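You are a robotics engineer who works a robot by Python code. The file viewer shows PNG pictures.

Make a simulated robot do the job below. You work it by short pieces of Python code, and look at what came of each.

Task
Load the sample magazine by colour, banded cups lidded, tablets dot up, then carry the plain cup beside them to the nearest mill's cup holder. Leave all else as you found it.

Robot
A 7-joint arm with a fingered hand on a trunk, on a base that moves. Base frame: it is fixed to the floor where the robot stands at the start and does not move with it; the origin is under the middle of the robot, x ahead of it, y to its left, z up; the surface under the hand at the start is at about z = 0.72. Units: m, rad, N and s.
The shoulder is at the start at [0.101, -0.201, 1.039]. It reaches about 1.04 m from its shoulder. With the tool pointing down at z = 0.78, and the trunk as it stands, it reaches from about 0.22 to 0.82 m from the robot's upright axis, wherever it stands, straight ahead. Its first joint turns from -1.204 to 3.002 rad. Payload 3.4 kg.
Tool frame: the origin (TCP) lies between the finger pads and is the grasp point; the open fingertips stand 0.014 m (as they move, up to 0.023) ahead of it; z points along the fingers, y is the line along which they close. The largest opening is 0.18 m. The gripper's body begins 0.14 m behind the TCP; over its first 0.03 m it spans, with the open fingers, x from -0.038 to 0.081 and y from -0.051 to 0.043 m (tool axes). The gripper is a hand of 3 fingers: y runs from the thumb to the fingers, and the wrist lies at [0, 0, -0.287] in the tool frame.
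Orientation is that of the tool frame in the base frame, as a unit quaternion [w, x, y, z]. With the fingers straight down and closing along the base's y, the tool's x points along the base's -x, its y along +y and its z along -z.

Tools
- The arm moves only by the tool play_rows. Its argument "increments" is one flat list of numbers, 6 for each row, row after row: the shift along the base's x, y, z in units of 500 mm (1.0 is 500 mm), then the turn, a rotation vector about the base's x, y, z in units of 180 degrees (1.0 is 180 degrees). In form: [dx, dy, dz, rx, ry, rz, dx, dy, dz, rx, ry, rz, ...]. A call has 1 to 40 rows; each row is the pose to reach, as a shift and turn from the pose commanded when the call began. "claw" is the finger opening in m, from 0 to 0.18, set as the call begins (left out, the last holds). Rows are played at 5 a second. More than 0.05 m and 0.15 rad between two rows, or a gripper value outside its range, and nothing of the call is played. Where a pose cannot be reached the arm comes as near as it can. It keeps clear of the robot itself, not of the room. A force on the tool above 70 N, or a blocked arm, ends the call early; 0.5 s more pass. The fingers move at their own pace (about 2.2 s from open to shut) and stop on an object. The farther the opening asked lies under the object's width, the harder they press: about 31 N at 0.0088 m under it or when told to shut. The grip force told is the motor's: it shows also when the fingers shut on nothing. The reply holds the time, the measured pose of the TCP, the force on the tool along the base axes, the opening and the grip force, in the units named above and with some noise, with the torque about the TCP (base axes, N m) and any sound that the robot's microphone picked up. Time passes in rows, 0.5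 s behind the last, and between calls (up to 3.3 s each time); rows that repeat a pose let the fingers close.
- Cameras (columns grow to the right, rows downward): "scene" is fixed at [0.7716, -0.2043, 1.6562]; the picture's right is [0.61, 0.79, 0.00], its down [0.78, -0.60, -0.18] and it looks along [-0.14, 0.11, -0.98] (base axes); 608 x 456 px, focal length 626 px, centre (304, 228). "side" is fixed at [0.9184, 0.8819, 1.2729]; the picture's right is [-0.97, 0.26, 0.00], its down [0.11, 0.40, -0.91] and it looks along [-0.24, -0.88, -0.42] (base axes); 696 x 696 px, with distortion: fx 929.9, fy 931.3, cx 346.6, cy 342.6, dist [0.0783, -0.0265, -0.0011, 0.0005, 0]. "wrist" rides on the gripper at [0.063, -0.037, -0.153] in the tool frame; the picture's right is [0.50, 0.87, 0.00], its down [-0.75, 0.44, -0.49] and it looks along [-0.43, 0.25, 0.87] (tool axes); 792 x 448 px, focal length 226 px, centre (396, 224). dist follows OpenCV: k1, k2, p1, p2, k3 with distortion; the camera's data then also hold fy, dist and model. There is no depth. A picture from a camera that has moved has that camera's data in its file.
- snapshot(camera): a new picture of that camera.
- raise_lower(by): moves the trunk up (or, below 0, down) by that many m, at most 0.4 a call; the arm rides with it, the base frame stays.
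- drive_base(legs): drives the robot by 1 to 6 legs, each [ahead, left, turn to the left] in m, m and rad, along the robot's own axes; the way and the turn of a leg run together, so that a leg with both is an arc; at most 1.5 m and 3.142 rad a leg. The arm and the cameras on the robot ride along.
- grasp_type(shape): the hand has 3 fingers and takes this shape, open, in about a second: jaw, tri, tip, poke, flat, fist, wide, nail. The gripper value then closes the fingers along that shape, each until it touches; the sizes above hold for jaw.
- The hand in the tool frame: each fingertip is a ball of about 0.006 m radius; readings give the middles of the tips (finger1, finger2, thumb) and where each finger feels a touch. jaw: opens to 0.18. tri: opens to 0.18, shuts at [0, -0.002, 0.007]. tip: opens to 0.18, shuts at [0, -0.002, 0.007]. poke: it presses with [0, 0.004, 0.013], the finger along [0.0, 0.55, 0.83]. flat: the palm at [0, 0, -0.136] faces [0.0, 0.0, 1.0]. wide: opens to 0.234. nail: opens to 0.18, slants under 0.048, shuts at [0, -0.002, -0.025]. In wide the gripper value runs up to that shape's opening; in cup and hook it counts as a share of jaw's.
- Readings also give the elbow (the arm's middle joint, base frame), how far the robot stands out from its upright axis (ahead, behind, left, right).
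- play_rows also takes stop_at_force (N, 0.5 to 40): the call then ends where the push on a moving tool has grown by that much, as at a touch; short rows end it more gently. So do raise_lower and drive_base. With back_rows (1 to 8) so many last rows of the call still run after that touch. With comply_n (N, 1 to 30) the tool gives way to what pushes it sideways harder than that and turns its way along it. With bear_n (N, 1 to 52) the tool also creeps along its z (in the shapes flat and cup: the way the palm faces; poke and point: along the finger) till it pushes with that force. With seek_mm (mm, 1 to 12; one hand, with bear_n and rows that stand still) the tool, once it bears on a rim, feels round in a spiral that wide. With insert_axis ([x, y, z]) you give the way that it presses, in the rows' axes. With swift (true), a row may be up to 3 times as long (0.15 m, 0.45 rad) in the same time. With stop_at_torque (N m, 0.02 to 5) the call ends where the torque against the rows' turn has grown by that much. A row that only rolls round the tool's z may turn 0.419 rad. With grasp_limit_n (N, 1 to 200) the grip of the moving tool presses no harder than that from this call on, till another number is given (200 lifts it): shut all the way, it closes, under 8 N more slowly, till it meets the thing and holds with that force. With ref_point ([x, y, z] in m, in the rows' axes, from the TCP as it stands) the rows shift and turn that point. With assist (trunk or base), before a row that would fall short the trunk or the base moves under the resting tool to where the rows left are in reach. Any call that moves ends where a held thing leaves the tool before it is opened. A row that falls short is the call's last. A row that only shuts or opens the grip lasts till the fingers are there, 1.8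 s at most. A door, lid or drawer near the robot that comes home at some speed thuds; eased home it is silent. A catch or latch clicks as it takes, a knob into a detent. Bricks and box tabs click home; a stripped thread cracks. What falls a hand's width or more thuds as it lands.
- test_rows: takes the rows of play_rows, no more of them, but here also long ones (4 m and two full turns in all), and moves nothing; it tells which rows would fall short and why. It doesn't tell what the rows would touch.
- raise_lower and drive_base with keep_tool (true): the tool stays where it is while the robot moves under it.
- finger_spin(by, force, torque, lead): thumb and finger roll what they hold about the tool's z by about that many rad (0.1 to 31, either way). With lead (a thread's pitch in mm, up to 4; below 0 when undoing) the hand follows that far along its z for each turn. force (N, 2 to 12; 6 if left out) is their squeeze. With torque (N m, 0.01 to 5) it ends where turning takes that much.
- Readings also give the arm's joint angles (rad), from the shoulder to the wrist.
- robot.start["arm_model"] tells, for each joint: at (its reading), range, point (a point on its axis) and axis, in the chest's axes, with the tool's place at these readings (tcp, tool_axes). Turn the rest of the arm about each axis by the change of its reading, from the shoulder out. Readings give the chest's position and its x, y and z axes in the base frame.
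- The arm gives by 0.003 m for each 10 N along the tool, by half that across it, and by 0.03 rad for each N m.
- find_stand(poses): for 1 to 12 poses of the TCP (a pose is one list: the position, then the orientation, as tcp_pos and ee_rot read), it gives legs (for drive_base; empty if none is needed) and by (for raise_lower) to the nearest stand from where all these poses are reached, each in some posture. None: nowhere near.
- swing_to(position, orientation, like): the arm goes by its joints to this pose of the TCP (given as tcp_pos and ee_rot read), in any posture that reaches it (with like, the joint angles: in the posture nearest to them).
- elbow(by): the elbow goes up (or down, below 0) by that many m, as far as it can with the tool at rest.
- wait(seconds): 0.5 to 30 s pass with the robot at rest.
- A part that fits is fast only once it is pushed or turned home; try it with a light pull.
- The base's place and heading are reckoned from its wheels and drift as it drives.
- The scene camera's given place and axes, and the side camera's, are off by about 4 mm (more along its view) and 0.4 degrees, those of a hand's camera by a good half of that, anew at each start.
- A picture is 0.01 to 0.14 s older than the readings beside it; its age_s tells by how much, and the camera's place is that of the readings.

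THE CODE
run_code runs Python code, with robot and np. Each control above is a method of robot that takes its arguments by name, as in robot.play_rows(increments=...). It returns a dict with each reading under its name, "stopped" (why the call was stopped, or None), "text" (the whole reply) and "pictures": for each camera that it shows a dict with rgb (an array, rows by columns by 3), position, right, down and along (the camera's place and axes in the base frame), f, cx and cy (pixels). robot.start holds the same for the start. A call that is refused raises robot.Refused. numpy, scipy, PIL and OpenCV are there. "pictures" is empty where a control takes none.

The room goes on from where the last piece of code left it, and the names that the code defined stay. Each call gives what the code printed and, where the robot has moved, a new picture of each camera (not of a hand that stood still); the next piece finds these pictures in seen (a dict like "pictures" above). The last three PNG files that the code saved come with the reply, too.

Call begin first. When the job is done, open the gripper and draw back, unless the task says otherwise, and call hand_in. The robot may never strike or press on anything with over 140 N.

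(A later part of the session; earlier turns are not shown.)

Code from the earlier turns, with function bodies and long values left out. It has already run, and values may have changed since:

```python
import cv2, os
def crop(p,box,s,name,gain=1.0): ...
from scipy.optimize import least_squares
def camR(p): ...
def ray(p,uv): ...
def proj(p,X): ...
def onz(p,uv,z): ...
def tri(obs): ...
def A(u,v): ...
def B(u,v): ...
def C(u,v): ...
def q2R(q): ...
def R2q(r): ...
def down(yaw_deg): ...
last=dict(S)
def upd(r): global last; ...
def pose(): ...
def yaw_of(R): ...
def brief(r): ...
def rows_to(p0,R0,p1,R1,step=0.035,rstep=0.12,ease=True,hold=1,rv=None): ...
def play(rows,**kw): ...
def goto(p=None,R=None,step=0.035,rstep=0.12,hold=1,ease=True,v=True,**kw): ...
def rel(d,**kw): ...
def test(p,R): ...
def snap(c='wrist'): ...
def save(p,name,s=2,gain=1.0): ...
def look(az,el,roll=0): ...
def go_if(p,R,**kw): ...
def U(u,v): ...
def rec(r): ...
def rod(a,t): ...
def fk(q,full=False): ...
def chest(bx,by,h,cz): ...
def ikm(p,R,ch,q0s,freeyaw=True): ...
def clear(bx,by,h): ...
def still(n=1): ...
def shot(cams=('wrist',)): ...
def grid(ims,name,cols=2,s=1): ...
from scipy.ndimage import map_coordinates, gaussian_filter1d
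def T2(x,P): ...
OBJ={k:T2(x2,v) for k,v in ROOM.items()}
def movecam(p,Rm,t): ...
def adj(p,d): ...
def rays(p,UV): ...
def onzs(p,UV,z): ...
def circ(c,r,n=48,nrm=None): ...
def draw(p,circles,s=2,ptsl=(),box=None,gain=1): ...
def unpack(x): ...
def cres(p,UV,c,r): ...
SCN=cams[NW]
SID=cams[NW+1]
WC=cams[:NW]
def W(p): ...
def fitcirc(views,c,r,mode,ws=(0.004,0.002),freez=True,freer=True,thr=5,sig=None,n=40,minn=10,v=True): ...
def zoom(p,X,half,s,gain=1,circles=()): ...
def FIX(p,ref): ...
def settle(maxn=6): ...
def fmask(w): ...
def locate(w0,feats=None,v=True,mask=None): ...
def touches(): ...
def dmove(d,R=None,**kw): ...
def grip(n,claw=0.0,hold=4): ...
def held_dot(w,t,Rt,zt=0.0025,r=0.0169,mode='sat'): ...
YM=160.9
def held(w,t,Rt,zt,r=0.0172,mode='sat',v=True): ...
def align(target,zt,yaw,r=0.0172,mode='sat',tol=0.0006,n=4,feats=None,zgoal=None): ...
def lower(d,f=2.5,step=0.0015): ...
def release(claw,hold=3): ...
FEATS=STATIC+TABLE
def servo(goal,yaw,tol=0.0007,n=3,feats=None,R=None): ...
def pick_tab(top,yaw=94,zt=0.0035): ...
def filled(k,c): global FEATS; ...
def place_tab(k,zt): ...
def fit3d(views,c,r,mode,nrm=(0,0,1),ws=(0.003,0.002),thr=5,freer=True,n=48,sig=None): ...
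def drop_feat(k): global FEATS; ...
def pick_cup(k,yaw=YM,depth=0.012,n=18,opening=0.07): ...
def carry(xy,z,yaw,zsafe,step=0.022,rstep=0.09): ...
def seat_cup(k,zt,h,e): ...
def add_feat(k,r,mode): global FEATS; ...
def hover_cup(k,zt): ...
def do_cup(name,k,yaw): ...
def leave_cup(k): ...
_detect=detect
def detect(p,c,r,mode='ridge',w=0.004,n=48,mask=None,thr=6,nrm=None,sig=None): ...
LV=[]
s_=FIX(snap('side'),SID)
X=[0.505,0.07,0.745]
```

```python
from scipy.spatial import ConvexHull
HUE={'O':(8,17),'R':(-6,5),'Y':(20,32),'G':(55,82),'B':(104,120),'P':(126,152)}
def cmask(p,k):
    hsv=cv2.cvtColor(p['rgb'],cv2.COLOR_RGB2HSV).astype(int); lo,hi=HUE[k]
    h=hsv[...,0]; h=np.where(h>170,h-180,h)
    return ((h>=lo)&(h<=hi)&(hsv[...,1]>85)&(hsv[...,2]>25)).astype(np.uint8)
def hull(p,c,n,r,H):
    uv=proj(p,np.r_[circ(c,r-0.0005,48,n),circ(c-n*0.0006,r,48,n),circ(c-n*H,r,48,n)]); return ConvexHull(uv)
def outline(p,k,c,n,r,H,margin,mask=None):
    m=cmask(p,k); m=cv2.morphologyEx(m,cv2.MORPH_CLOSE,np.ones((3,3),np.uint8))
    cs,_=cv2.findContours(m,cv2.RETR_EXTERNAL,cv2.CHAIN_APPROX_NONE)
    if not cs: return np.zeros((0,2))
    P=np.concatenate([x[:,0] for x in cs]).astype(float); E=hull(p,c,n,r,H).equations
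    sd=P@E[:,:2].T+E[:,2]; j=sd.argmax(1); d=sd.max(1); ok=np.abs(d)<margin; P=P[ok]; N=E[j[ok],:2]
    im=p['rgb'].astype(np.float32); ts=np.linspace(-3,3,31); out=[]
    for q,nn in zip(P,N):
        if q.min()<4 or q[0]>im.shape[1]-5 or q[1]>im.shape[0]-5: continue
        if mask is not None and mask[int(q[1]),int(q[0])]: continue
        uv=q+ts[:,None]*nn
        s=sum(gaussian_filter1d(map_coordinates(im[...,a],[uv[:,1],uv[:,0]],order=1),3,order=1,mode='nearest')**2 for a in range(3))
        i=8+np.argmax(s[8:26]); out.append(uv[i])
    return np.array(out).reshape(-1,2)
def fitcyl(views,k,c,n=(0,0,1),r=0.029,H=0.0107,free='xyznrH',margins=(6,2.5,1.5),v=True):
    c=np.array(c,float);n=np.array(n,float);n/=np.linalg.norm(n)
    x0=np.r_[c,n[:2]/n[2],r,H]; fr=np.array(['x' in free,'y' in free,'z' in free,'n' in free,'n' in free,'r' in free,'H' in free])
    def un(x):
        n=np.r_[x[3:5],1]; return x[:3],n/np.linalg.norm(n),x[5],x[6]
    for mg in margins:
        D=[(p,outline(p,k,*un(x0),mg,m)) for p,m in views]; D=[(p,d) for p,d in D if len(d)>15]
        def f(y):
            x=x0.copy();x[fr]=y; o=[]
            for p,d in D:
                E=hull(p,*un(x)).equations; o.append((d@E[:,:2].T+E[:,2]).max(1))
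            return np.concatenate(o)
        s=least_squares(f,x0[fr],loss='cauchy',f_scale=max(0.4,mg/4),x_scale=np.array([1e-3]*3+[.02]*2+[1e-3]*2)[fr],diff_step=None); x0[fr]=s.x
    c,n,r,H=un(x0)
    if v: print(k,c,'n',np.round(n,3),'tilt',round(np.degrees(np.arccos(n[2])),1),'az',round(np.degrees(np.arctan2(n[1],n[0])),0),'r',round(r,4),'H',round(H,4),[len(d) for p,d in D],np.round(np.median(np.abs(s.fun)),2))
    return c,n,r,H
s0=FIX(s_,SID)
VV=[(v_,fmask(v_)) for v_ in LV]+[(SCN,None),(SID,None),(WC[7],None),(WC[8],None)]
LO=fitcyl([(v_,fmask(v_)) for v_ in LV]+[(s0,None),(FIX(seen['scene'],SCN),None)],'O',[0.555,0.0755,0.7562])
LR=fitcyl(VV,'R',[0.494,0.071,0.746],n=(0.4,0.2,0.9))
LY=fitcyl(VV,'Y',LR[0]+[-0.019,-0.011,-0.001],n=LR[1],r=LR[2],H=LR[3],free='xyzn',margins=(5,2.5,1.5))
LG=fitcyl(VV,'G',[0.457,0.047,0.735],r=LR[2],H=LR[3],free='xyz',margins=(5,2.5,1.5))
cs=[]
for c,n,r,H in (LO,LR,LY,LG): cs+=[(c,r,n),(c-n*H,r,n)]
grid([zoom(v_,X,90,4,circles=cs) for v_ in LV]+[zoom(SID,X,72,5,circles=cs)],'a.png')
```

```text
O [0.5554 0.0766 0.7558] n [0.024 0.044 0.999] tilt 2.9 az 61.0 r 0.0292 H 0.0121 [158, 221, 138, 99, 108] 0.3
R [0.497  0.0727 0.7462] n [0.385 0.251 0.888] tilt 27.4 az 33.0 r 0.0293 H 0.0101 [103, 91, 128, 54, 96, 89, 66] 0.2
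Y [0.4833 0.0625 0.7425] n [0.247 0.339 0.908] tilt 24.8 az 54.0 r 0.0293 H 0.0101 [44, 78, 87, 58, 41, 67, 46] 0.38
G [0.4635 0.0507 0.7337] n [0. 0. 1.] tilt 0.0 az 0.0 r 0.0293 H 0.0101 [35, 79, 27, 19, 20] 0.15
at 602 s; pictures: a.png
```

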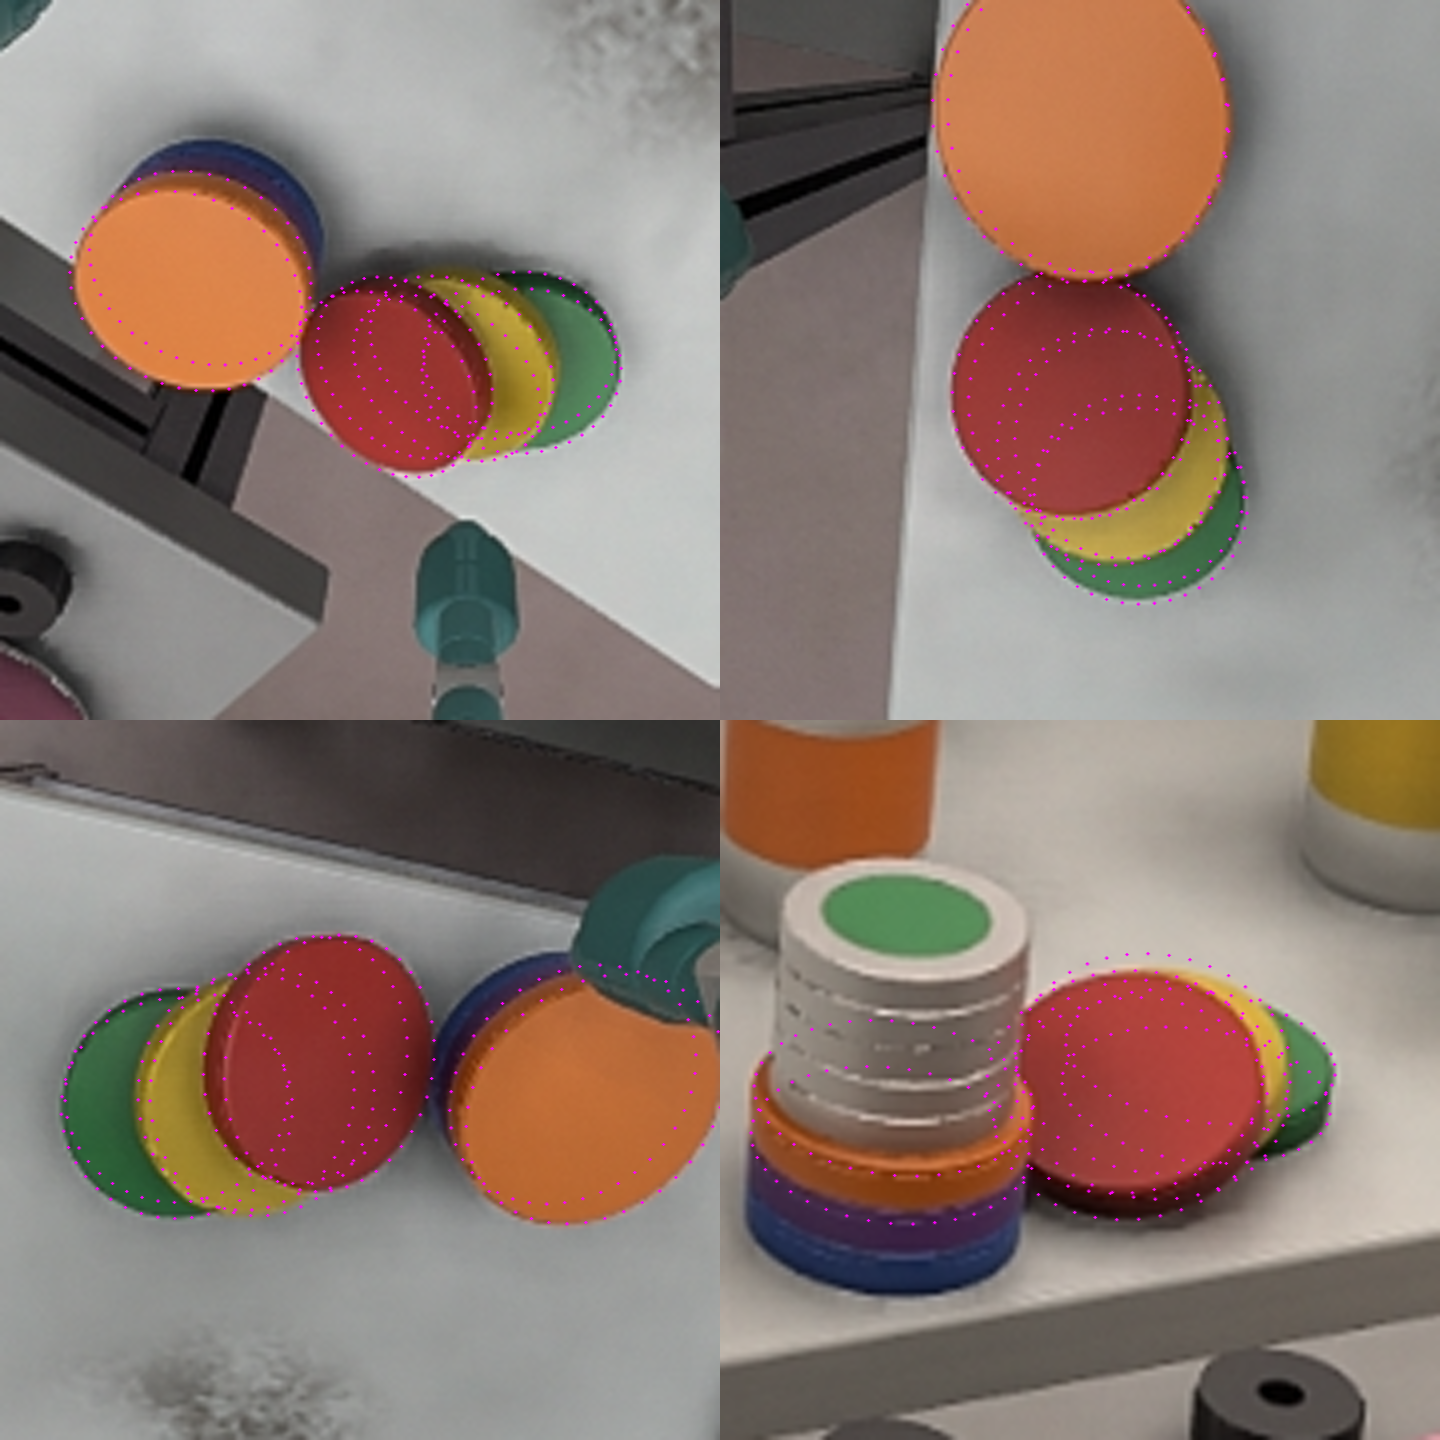

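```python
LR_=0.0291; LH=0.0106
def lid_seen(w,k,c0,n=(0,0,1),v=False,margins=(5,2.5,1.5)):
    return fitcyl([(w,fmask(w))],k,c0,n,LR_,LH,free='xy',margins=margins,v=v)[0]
def pick_lid(k,top,yaw=94,zt=0.0,n=14,touch=False):
    top=np.array(top,float)
    carry(top,top[2]+0.03,yaw,0.85)
    release(0.072,2)
    for i in range(2):
        w,t,Rt=locate(snap(),FEATS,v=False); c=lid_seen(w,k,top,v=True); top=c
        g=c-Rt.apply([0,0.0012,0])+[0,0,zt]
        if i==0: dmove(g+[0,0,0.016]-t,down(yaw),step=0.006,v=False,hold=2); settle()
    if touch:
        dmove(g+[0,0,0.004]-t,down(yaw),step=0.004,v=False,hold=2); settle(); lower(0.007)
        w,t,Rt=locate(snap(),FEATS,v=False); print('  touch',t-g)
    else:
        w,t,Rt=servo(g,yaw,tol=0.0008)
    grip(n)
    dmove([0,0,0.012],step=0.003,v=False); dmove([0,0,0.03],step=0.01); settle()
    w,t2,Rt=locate(snap(),FEATS,v=False); zt=t[2]-c[2]; s_=FIX(snap('side'),SID)
    h=lid_seen(w,k,t2+Rt.apply([0,0.0015,zt]),v=True); print('  in tool',np.round(Rt.inv().apply(h-t2)*1e3,1))
    cs=[(h,LR_),(h-[0,0,LH],LR_)]
    grid([zoom(w,t2,90,4,circles=cs),zoom(s_,t2-[0,0,0.025],60,6,circles=cs)],'a.png')
    return zt
goto([0.5,0.03,0.85],down(170),v=False)
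zt=pick_lid('O',[0.555,0.0758,0.7560])
```

```text
t=612.7 stopped=None tcp_pos=[0.5556, 0.0762, 0.7879] force=[-0.3, -1.2, 0.2] mean force=[0.02, 0.19, 0.05] finger_gap=0.161 gripper_force=0.0 zdir=[ 0.001  0.004 -1.   ] yaw=94.1
t=614.8 stopped=None tcp_pos=[0.5555, 0.0762, 0.7879] force=[0.4, 0.1, -0.5] mean force=[0.04, -0.07, -0.11] finger_gap=0.0709 gripper_force=0.1 zdir=[ 0.001  0.004 -1.   ] yaw=94.1
O [0.554  0.0748 0.756 ] n [0. 0. 1.] tilt 0.0 az 0.0 r 0.0291 H 0.0106 [177] 0.19
O [0.5553 0.0758 0.756 ] n [0. 0. 1.] tilt 0.0 az 0.0 r 0.0291 H 0.0106 [180] 0.27
  servo err [  1.1   0.4 -16.6]
  servo err [1.4 0.2 1.6]
  servo err [-0.7 -0.2 -1.7]
t=623.0 stopped=None tcp_pos=[0.5578, 0.0752, 0.7571] force=[-0.7, 0.2, -0.1] mean force=[0.08, 0.02, 0.08] finger_gap=0.0529 gripper_force=13.3 zdir=[-0.001 -0.004 -1.   ] yaw=93.7 | touch: [[0.026, 0.0166, 0.0064], [-0.0264, 0.0157, 0.0065], [0.0001, -0.0263, 0.0072]]
   tips [[0.0293, 0.0167, 0.0069], [-0.0288, 0.0167, 0.0072], [0.0, -0.0293, 0.006]]
t=626.5 stopped=None tcp_pos=[0.5577, 0.0754, 0.8003] force=[0.0, 0.5, 0.1] finger_gap=0.053 gripper_force=14.0 zdir=[-0.001 -0.004 -1.   ] yaw=93.7 | touch: [[0.0259, 0.0159, 0.0077], [-0.0257, 0.0171, 0.0069], [0.0, -0.0258, 0.006]]
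O [0.5533 0.0767 0.7972] n [0. 0. 1.] tilt 0.0 az 0.0 r 0.0291 H 0.0106 [158] 0.38
  in tool [-0.4  4.3  1.7]
at 627 s; pictures: scene, wrist, side, a.png
```

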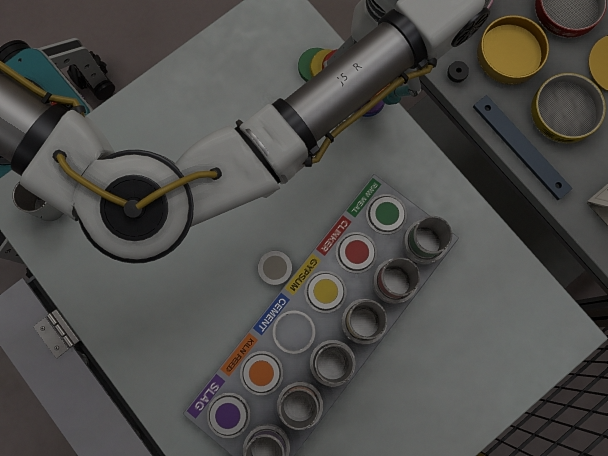

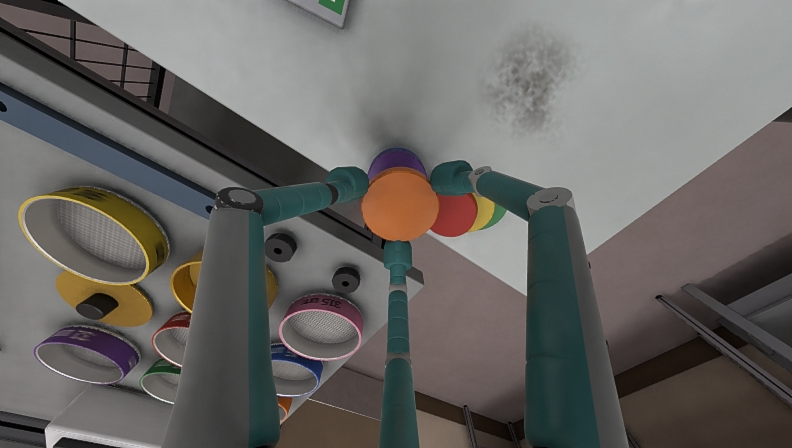

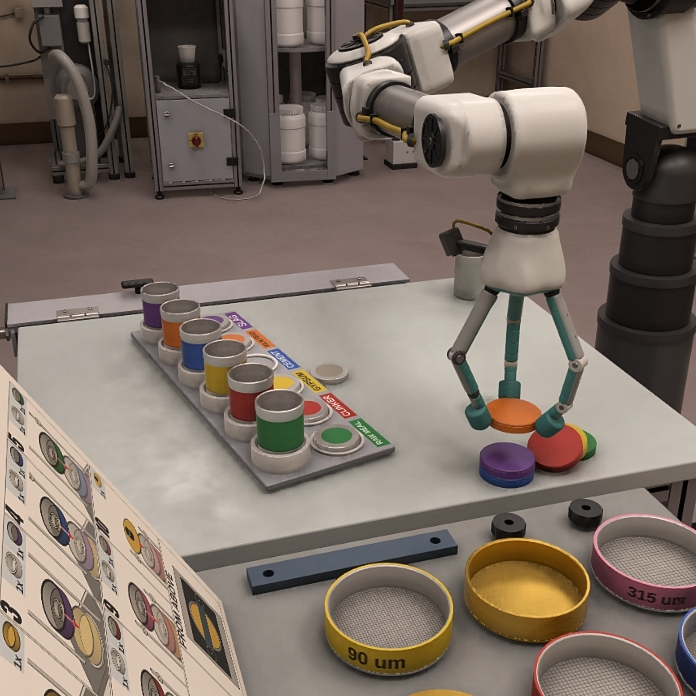

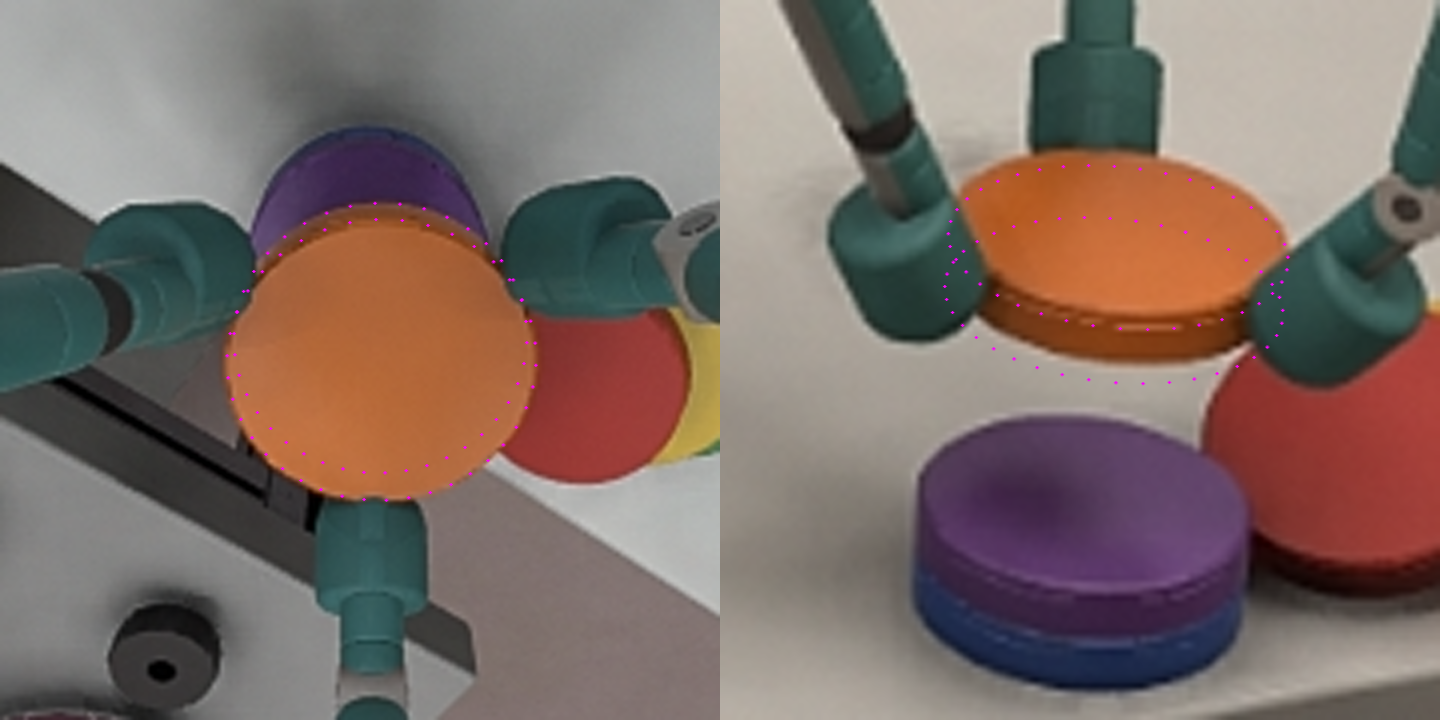

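```python
def lid_pose(k,c0,n0=(0,0,1),feats=None,free='xyzn',v=True):
    w,t,Rt=locate(snap(),feats,v=v); s_=FIX(snap('side'),SID)
    c,n,r,H=fitcyl([(w,fmask(w)),(s_,fmask(s_))],k,c0(t,Rt) if callable(c0) else c0,n0,LR_,LH,free=free,v=v)
    if v: print('  in tool',np.round(Rt.inv().apply(c-t)*1e3,1),'n',np.round(Rt.inv().apply(n),3))
    return w,s_,t,Rt,c,n
w,s_,t,Rt,c,n=lid_pose('O',lambda t,Rt:t+Rt.apply([0,0.003,0]))
print(fitcyl([(s_,None)],'P',[0.555,0.0758,0.7454],r=LR_,H=LH,free='xy'))
print(fitcyl([(w,fmask(w)),(s_,fmask(s_))],'O',c,n,LR_,LH,free='xyzrH'))
cs=[(c,LR_,n),(c-n*LH,LR_,n)]
grid([zoom(w,t,90,4,circles=cs),zoom(s_,t-[0,0,0.025],60,6,circles=cs)],'a.png')
```

```text
locate 0 corr mm [0. 0. 0.] tool [0.5576 0.0766 0.7988] vs read [-0.1  1.4 -1.5] zdir [ 0.001 -0.006 -1.   ]
O [0.5539 0.0759 0.8004] n [-0.022  0.001  1.   ] tilt 1.2 az 177.0 r 0.0291 H 0.0106 [133, 103] 0.23
  in tool [ 0.5  3.8 -1.6] n [ 0.003  0.021 -1.   ]
P [0.5549 0.0753 0.7454] n [0. 0. 1.] tilt 0.0 az 0.0 r 0.0291 H 0.0106 [62] 0.13
(array([0.5549, 0.0753, 0.7454]), array([0., 0., 1.]), np.float64(0.0291), np.float64(0.0106))
O [0.554  0.0759 0.8008] n [-0.022  0.001  1.   ] tilt 1.2 az 177.0 r 0.0288 H 0.0112 [150, 104] 0.22
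(array([0.554 , 0.0759, 0.8008]), array([-0.0216,  0.0011,  0.9998]), np.float64(0.02875811942812375), np.float64(0.011178926334684118))
at 627 s; pictures: a.png
```

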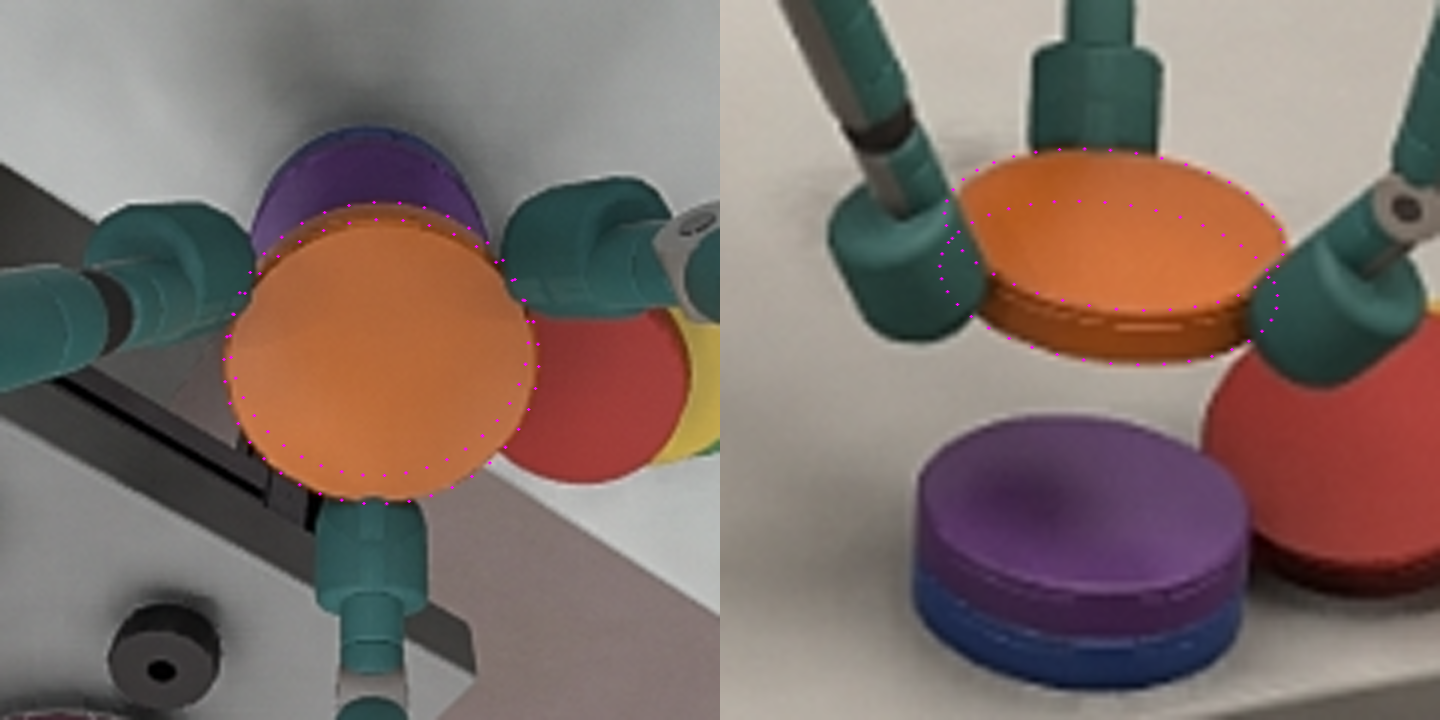

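```python
def hover_lid(k,tol=0.0006,n=5):
    T=OBJ['c'+k]; drop_feat('c'+k)
    carry(T+down(YM).apply([0,-0.003,0]),0.8065+LH+0.007,YM,0.85)
    w,s_,t,Rt,c,nn=lid_pose(k,lambda t,Rt:t+Rt.apply([0,0.003,0]))
    loc=Rt.inv().apply(c-t); nl=Rt.inv().apply(nn)
    for i in range(n):
        cb=c-nn*LH; e=T[:2]-cb[:2]; print('  err',np.round(e*1e3,1),'gap mm',round((cb[2]-0.8065)*1e3,1))
        if np.linalg.norm(e)<tol or i==n-1: break
        dmove([e[0]*0.85,e[1]*0.85,0.8065+0.004-cb[2] if i==0 else 0],None,v=False,hold=2); settle()
        w,t,Rt=locate(snap(),v=False); nn=Rt.apply(nl); c=lid_seen(w,k,t+Rt.apply(loc),nn,margins=(2.5,1.5))
    s_=FIX(snap('side'),SID); cs=[(c,LR_,nn),(c-nn*LH,LR_,nn),(T,0.0257)]
    grid([zoom(w,t,60,6,circles=cs),zoom(s_,t-[0,0,0.01],45,8,circles=cs)],'a.png')
    return c,loc,nl,e
c,loc,nl,e=hover_lid('O')
```

```text
t=635.8 stopped=None tcp_pos=[0.8384, -0.3021, 0.8235] force=[0.4, 0.2, -0.1] mean force=[0.09, -0.35, -0.1] finger_gap=0.0531 gripper_force=14.2 zdir=[-0.001  0.006 -1.   ] yaw=160.8 | touch: [[0.0244, 0.0168, 0.0075], [-0.0257, 0.017, 0.0072], [-0.0007, -0.0251, 0.0061]]
  locate 8 corr mm [-0.1  0.6  1. ] tool [ 0.8381 -0.3008  0.8239] vs read [-0.3  1.3  0.4] zdir [-0.001  0.007 -1.   ]
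O [ 0.8363 -0.3038  0.8231] n [0.042 0.076 0.996] tilt 5.0 az 61.0 r 0.0291 H 0.0106 [128, 69] 0.49
  in tool [-0.7  3.4  0.7] n [ 0.011 -0.092 -0.996]
  err [ 1.6 -0.5] gap mm 6.1
  err [ 0.3 -0.3] gap mm 4.4
at 638 s; pictures: scene, wrist, side, a.png
```

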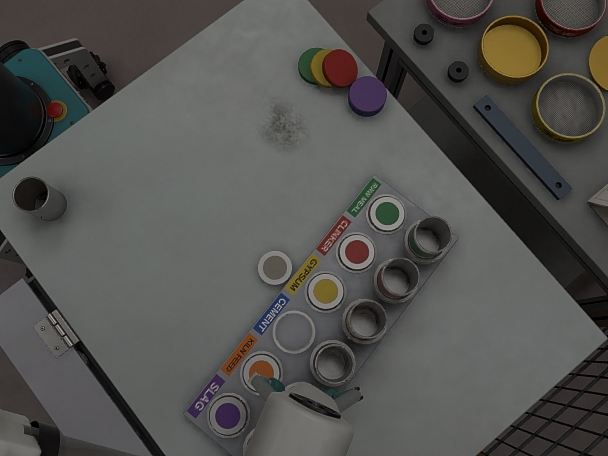

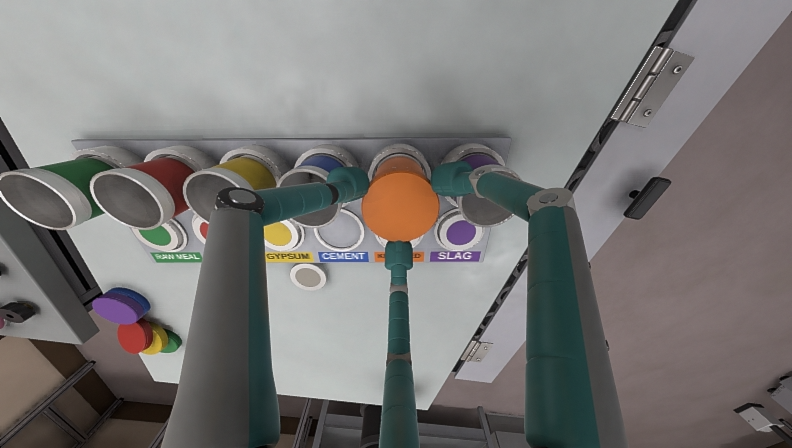

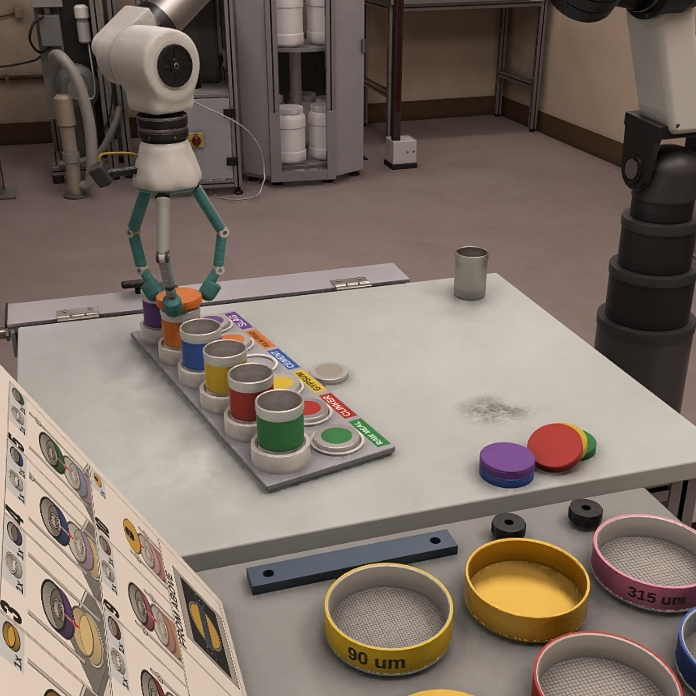

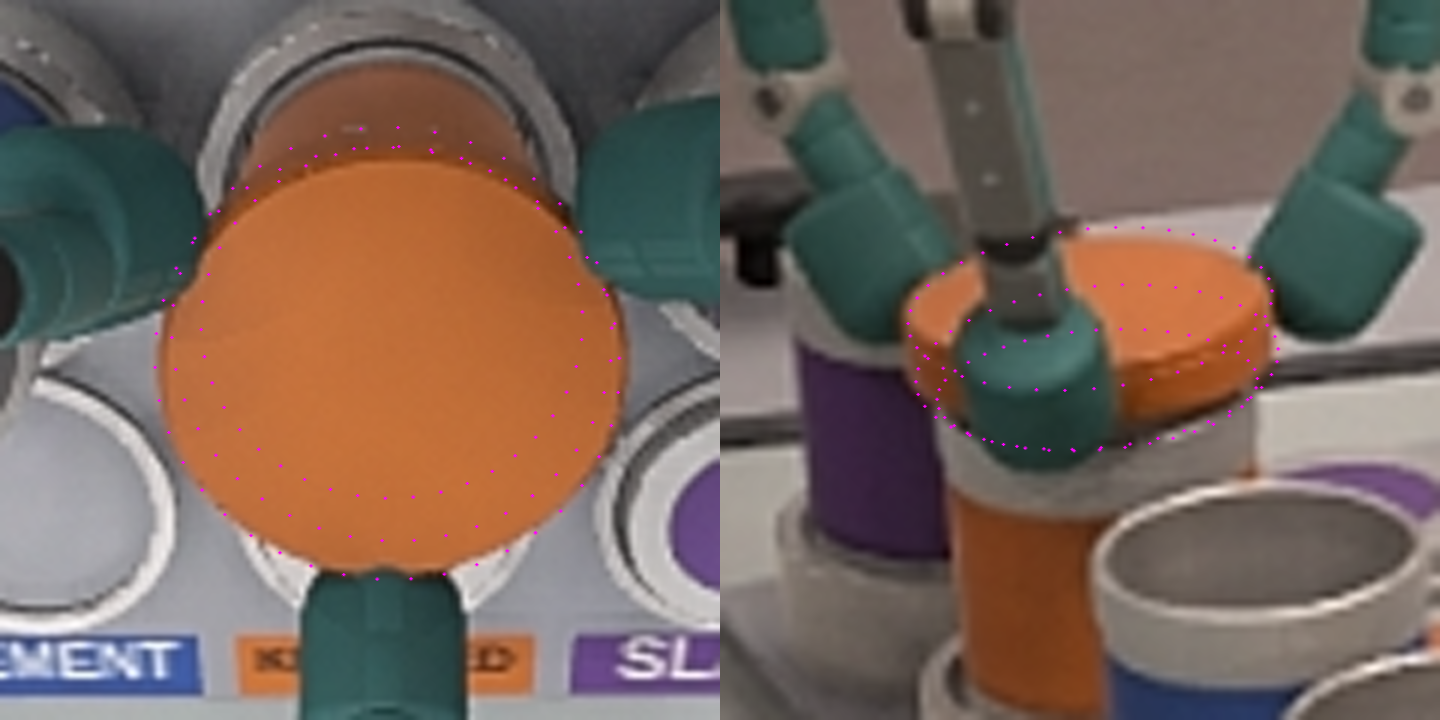

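```python
def inhand(k):
    carry([0.64,-0.25],0.85,YM,0.85)
    w,s_,t,Rt,c,nn=lid_pose(k,lambda t,Rt:t+Rt.apply([0,0.003,0]))
    cs=[(c,LR_,nn),(c-nn*LH,LR_,nn)]
    grid([zoom(w,t,60,6,circles=cs),zoom(s_,t-[0,0,0.01],45,8,circles=cs)],'b.png')
    return Rt.inv().apply(c-t),Rt.inv().apply(nn)
def hover_lid(k,loc,nl,tol=0.0006,n=6):
    T=OBJ['c'+k]; drop_feat('c'+k)
    carry(T-down(YM).apply(loc),0.8065+LH+0.006+loc[2],YM,0.85)
    for i in range(n):
        w,t,Rt=locate(snap(),v=(i==0)); nn=Rt.apply(nl); c=t+Rt.apply(loc)
        cb=c-nn*LH; e=T[:2]-cb[:2]; print('  err',np.round(e*1e3,1),'gap mm',round((cb[2]-0.8065)*1e3,1))
        if np.linalg.norm(e)<tol or i==n-1: break
        dmove([e[0]*0.85,e[1]*0.85,0.8065+0.004-cb[2] if i==0 else 0],None,v=False,hold=2); settle()
    s_=FIX(snap('side'),SID); cs=[(c,LR_,nn),(c-nn*LH,LR_,nn)]
    grid([zoom(w,t,60,6,circles=cs),zoom(s_,t-[0,0,0.01],45,8,circles=cs)],'a.png')
    return c,e
loc,nl=inhand('O')
c,e=hover_lid('O',loc,nl)
```

```text
t=642.8 stopped=None tcp_pos=[0.6398, -0.25, 0.8501] force=[0.6, 0.2, -0.4] mean force=[-0.18, 0.03, 0.04] finger_gap=0.0532 gripper_force=13.7 zdir=[-0.002  0.002 -1.   ] yaw=161.2 | touch: [[0.0245, 0.0175, 0.0063], [-0.026, 0.0164, 0.0071], [-0.0006, -0.0249, 0.0063]]
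  locate 6 corr mm [0.3 0.3 0. ] tool [ 0.639  -0.2495  0.8504] vs read [-0.8  0.5  0.3] zdir [-0.003  0.    -1.   ]
O [ 0.6376 -0.2533  0.8511] n [ 0.011 -0.014  1.   ] tilt 1.0 az -53.0 r 0.0291 H 0.0106 [170, 77] 0.13
  in tool [-0.1  4.1 -0.7] n [ 0.013  0.011 -1.   ]
t=648.1 stopped=None tcp_pos=[0.838, -0.2998, 0.8231] force=[0.0, -0.6, 0.4] mean force=[0.03, -0.24, -0.08] finger_gap=0.0522 gripper_force=14.0 zdir=[-0.008  0.003 -1.   ] yaw=160.8 | touch: [[0.0254, 0.0152, 0.0074], [-0.0252, 0.0175, 0.0062], [-0.0001, -0.0262, 0.0073]]
  locate 8 corr mm [ 0.   1.5 -0.8] tool [ 0.8376 -0.2984  0.823 ] vs read [-0.4  1.4 -0.1] zdir [-0.006  0.004 -1.   ]
  err [ 1.5 -3.1] gap mm 6.5
  err [-0.1 -0.8] gap mm 3.9
  err [-0.2 -0.7] gap mm 3.9
  err [0.3 0.7] gap mm 3.9
  err [0.4 0.4] gap mm 4.2
at 653 s; pictures: scene, wrist, side, b.png, a.png
```

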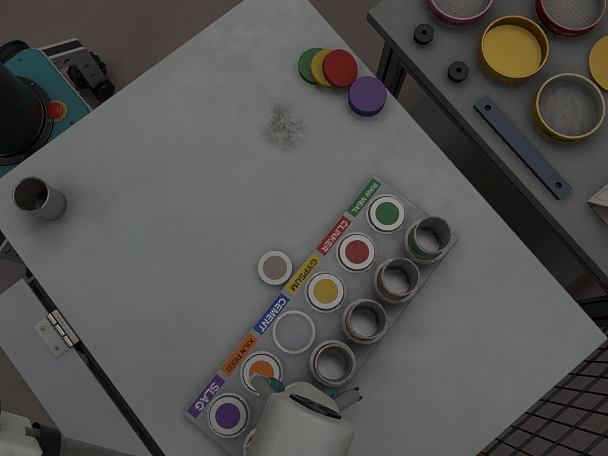

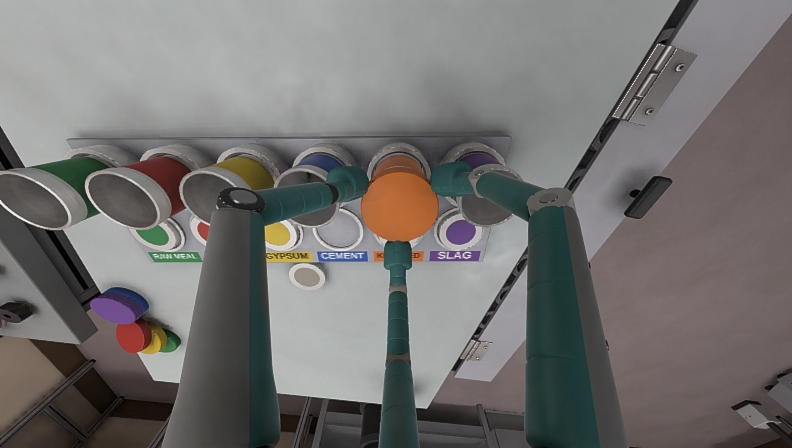

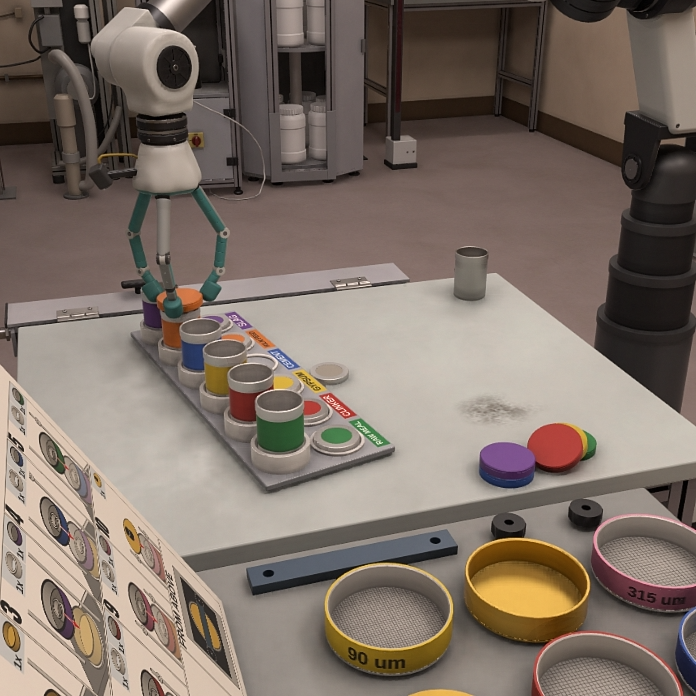

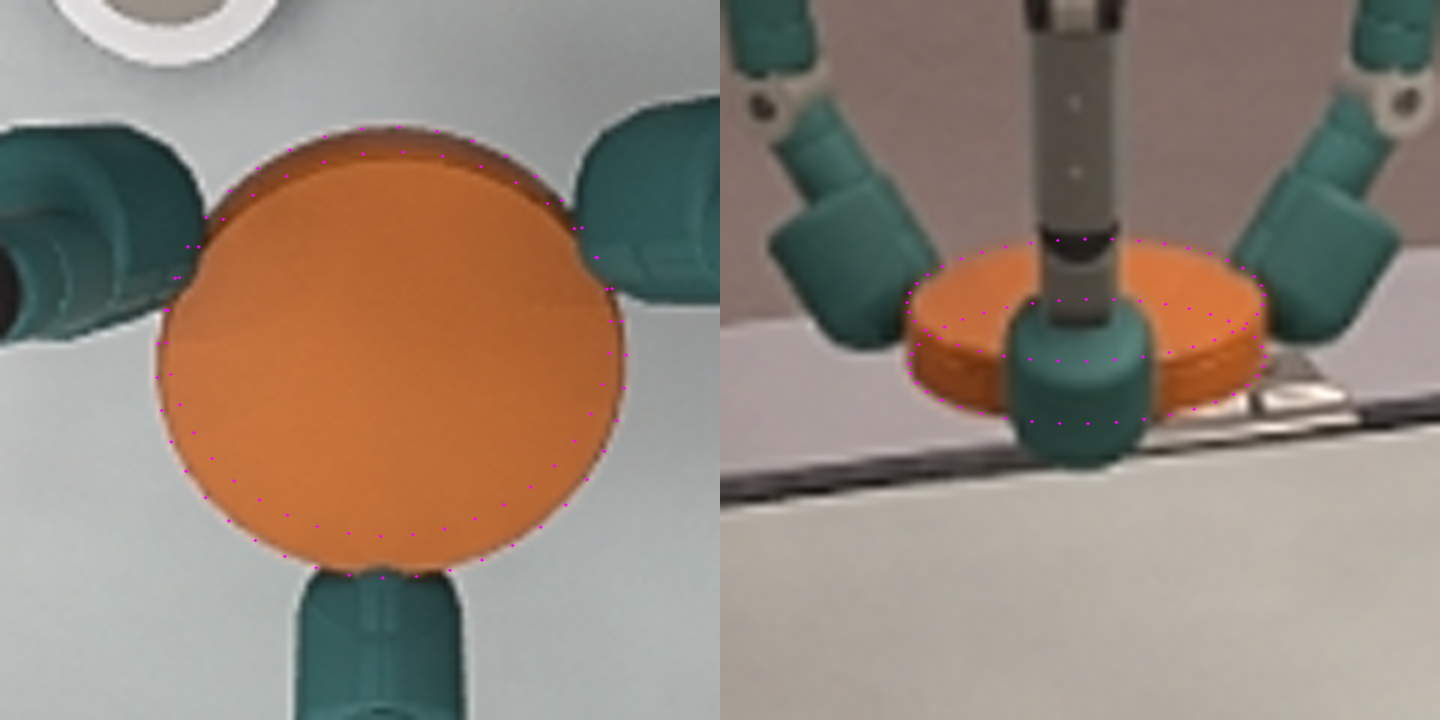

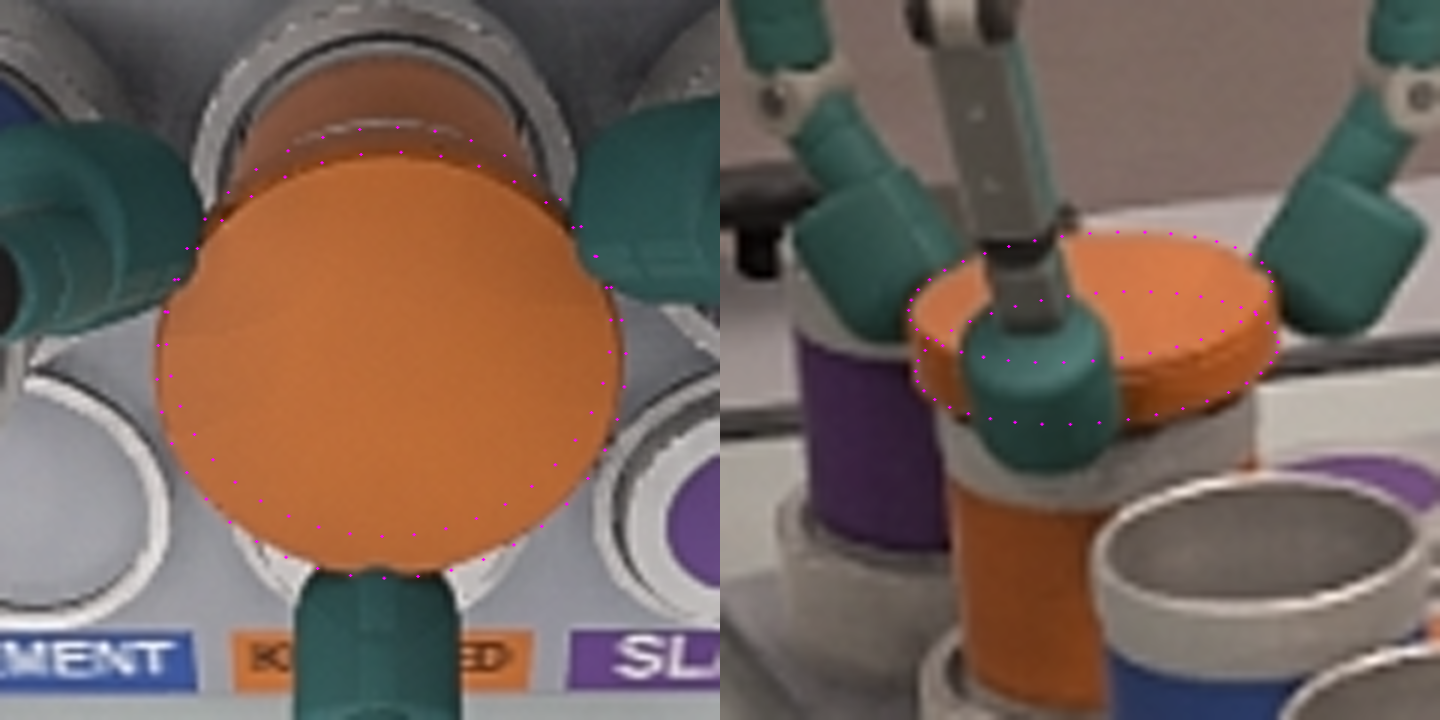

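```python
def lid_now(k,loc,nl):
    w,t,Rt=locate(snap(),v=False); nn=Rt.apply(nl); c=t+Rt.apply(loc); print('  lid top vs rim mm',np.round((c-OBJ['c'+k])*1e3,1))
    s_=FIX(snap('side'),SID); cs=[(c,LR_,nn),(c-nn*LH,LR_,nn)]
    grid([zoom(w,t,60,6,circles=cs),zoom(s_,t-[0,0,0.01],45,8,circles=cs)],'a.png'); return c
lower(0.016,f=3,step=0.001)
c=lid_now('O',loc,nl); print(last['text'])
```

```text
lower: stopped in row 17: the force on the tool changed by as much 
t=657.8 stopped=None tcp_pos=[0.8391, -0.3034, 0.8091] force=[0.9, 0.9, 1.5] mean force=[0.52, -0.16, 2.04] finger_gap=0.0524 gripper_force=13.4 zdir=[-0.005  0.005 -1.   ] yaw=160.9 | touch: [[0.0247, 0.0155, 0.0069], [-0.0261, 0.0165, 0.0065], [0.0004, -0.0265, 0.0063]]
  lid top vs rim mm [-0.1 -0.7  3.2]
t: 657.8
tcp_pos: [0.8391, -0.3034, 0.8091]
ee_rot: [-0.002, 0.986, -0.166, -0.003]
force: [0.9, 0.9, 1.5]
mean force: [0.52, -0.16, 2.04]
ft_torque: [0.02, -0.08, 0.02]
finger_gap: 0.0524
gripper_force: 13.4
shape: tip
fingertips: [[0.029, 0.0174, 0.0067], [-0.0286, 0.0178, 0.0059], [0.0, -0.0301, 0.0068]]
touch: [[0.0247, 0.0155, 0.0069], [-0.0261, 0.0165, 0.0065], [0.0004, -0.0265, 0.0063]]
joint angles: [0.873, 2.019, -1.735, 1.178, -0.82, 0.965, -0.778]
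elbow: [0.5779, -0.4808, 1.2863]
trunk travel left (down, up): [-0.3, 0.243]
robot x, y, heading: [0.0164, -0.4165, 1.572]
stands out: [0.287, 0.291, 0.266, 0.921]
chest position: [0.0246, -0.3951, 1.1922]
chest axes: [[0.0001, 0.9973, -0.0728], [-1.0, 0.0006, 0.007], [0.007, 0.0728, 0.9973]]
at 658 s; pictures: scene, wrist, side, a.png
```

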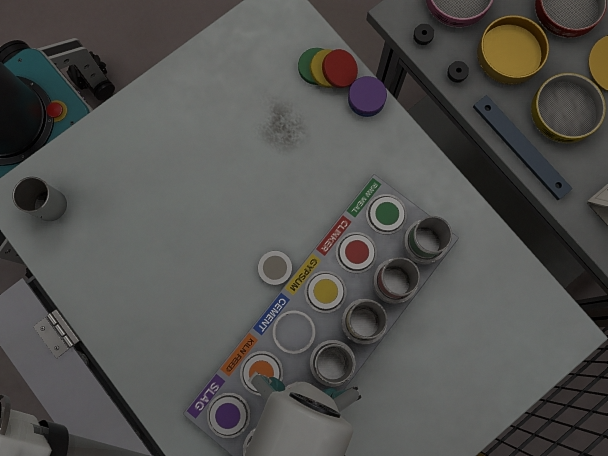

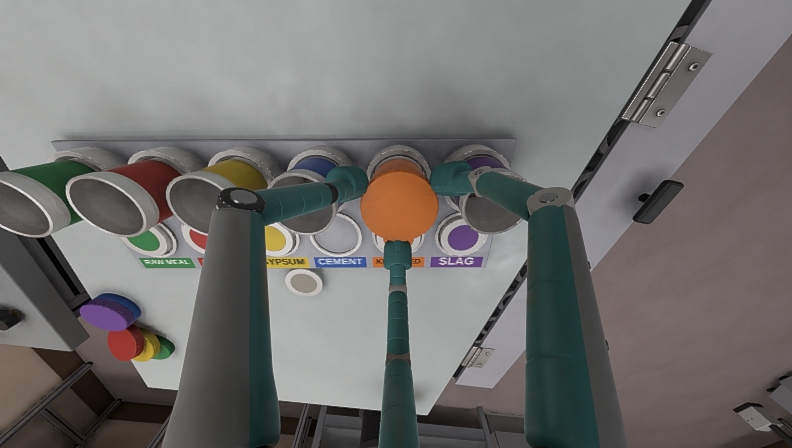

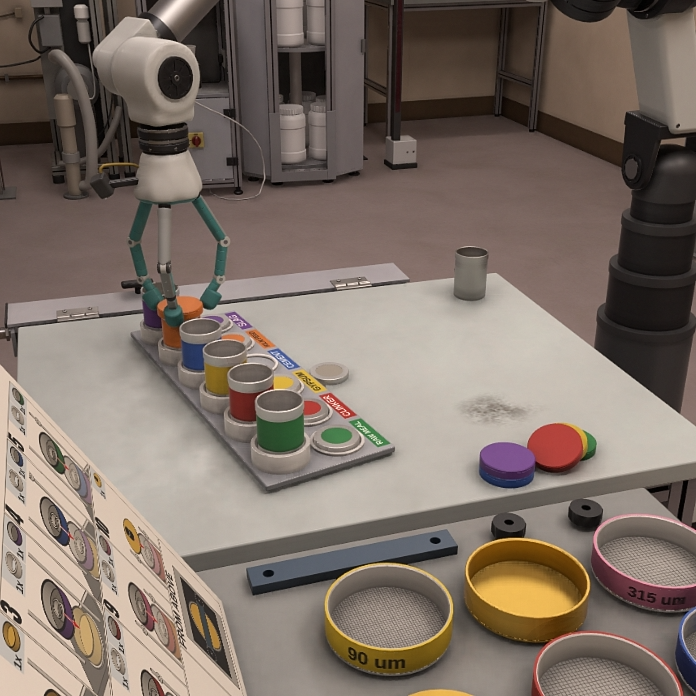

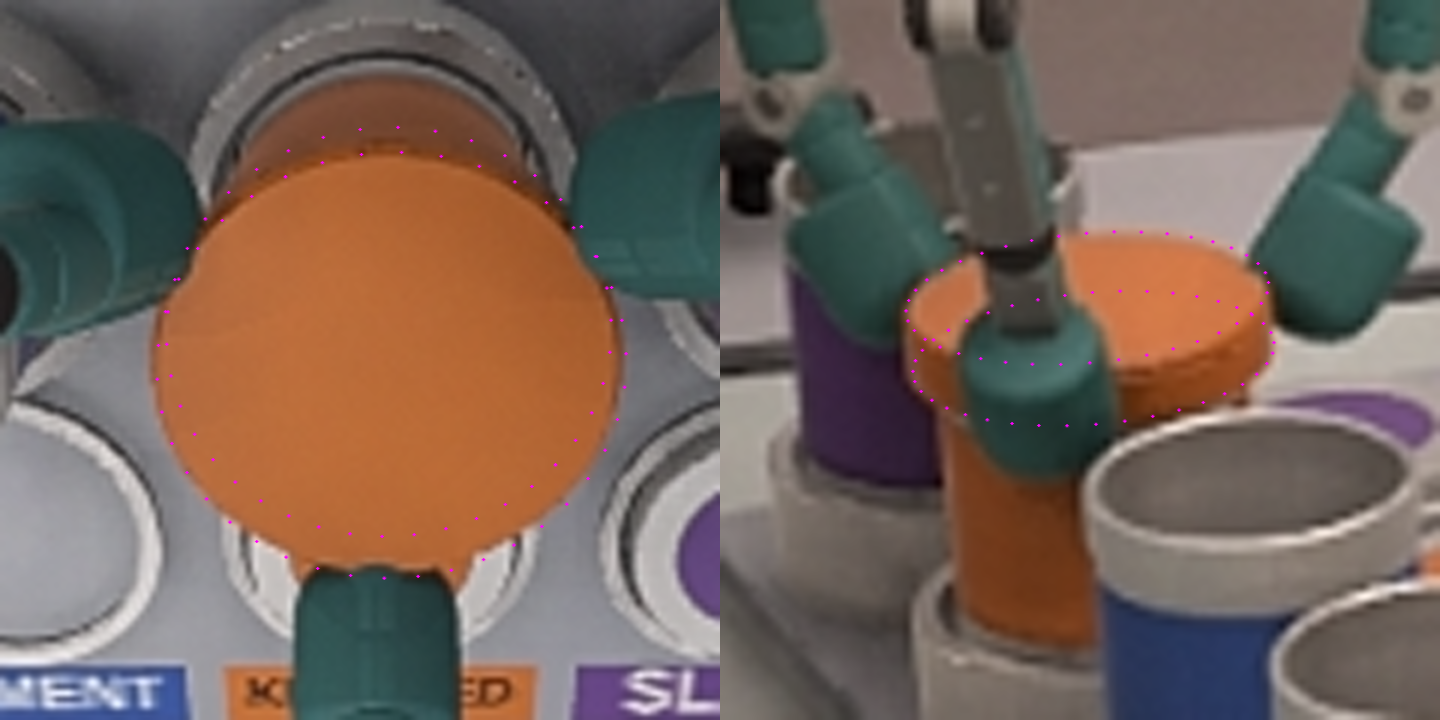

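```python
for i in range(3):
    r=dmove([0,0,-0.0015],step=0.0008,ease=False,hold=3,v=False); brief(r); print(r['fingertips'])
    if r['mean force'][2]>9: break
c=lid_now('O',loc,nl)
```

```text
t=658.9 stopped=None tcp_pos=[0.8391, -0.3034, 0.8089] force=[1.7, -0.2, 3.2] mean force=[0.63, 0.04, 3.03] finger_gap=0.0524 gripper_force=14.0 zdir=[-0.005  0.005 -1.   ] yaw=160.7 | touch: [[0.0243, 0.0165, 0.0069], [-0.026, 0.0153, 0.0054], [0.0, -0.0254, 0.0068]]
[[0.029, 0.0174, 0.0067], [-0.0286, 0.0178, 0.0059], [0.0, -0.0301, 0.0068]]
t=660.0 stopped=None tcp_pos=[0.8396, -0.3037, 0.809] force=[0.2, 0.0, 6.5] mean force=[0.65, -0.35, 6.18] finger_gap=0.0524 gripper_force=14.2 zdir=[-0.003  0.005 -1.   ] yaw=160.7 | touch: [[0.0248, 0.0157, 0.0065], [-0.0256, 0.016, 0.006], [-0.0005, -0.0266, 0.0066]]
[[0.029, 0.0174, 0.0067], [-0.0286, 0.0178, 0.0059], [0.0, -0.0301, 0.0068]]
t=661.1 stopped=None tcp_pos=[0.8397, -0.3037, 0.8087] force=[-0.1, 0.1, 9.0] mean force=[0.15, 0.43, 8.47] finger_gap=0.0525 gripper_force=14.1 zdir=[-0.003  0.005 -1.   ] yaw=160.7 | touch: [[0.0248, 0.0156, 0.0075], [-0.0265, 0.0165, 0.0061], [-0.0001, -0.0259, 0.0069]]
[[0.0276, 0.0167, 0.0067], [-0.0286, 0.0178, 0.0059], [0.0, -0.0301, 0.0068]]
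  lid top vs rim mm [ 0.1 -0.8  2.2]
at 661 s; pictures: scene, wrist, side, a.png
```

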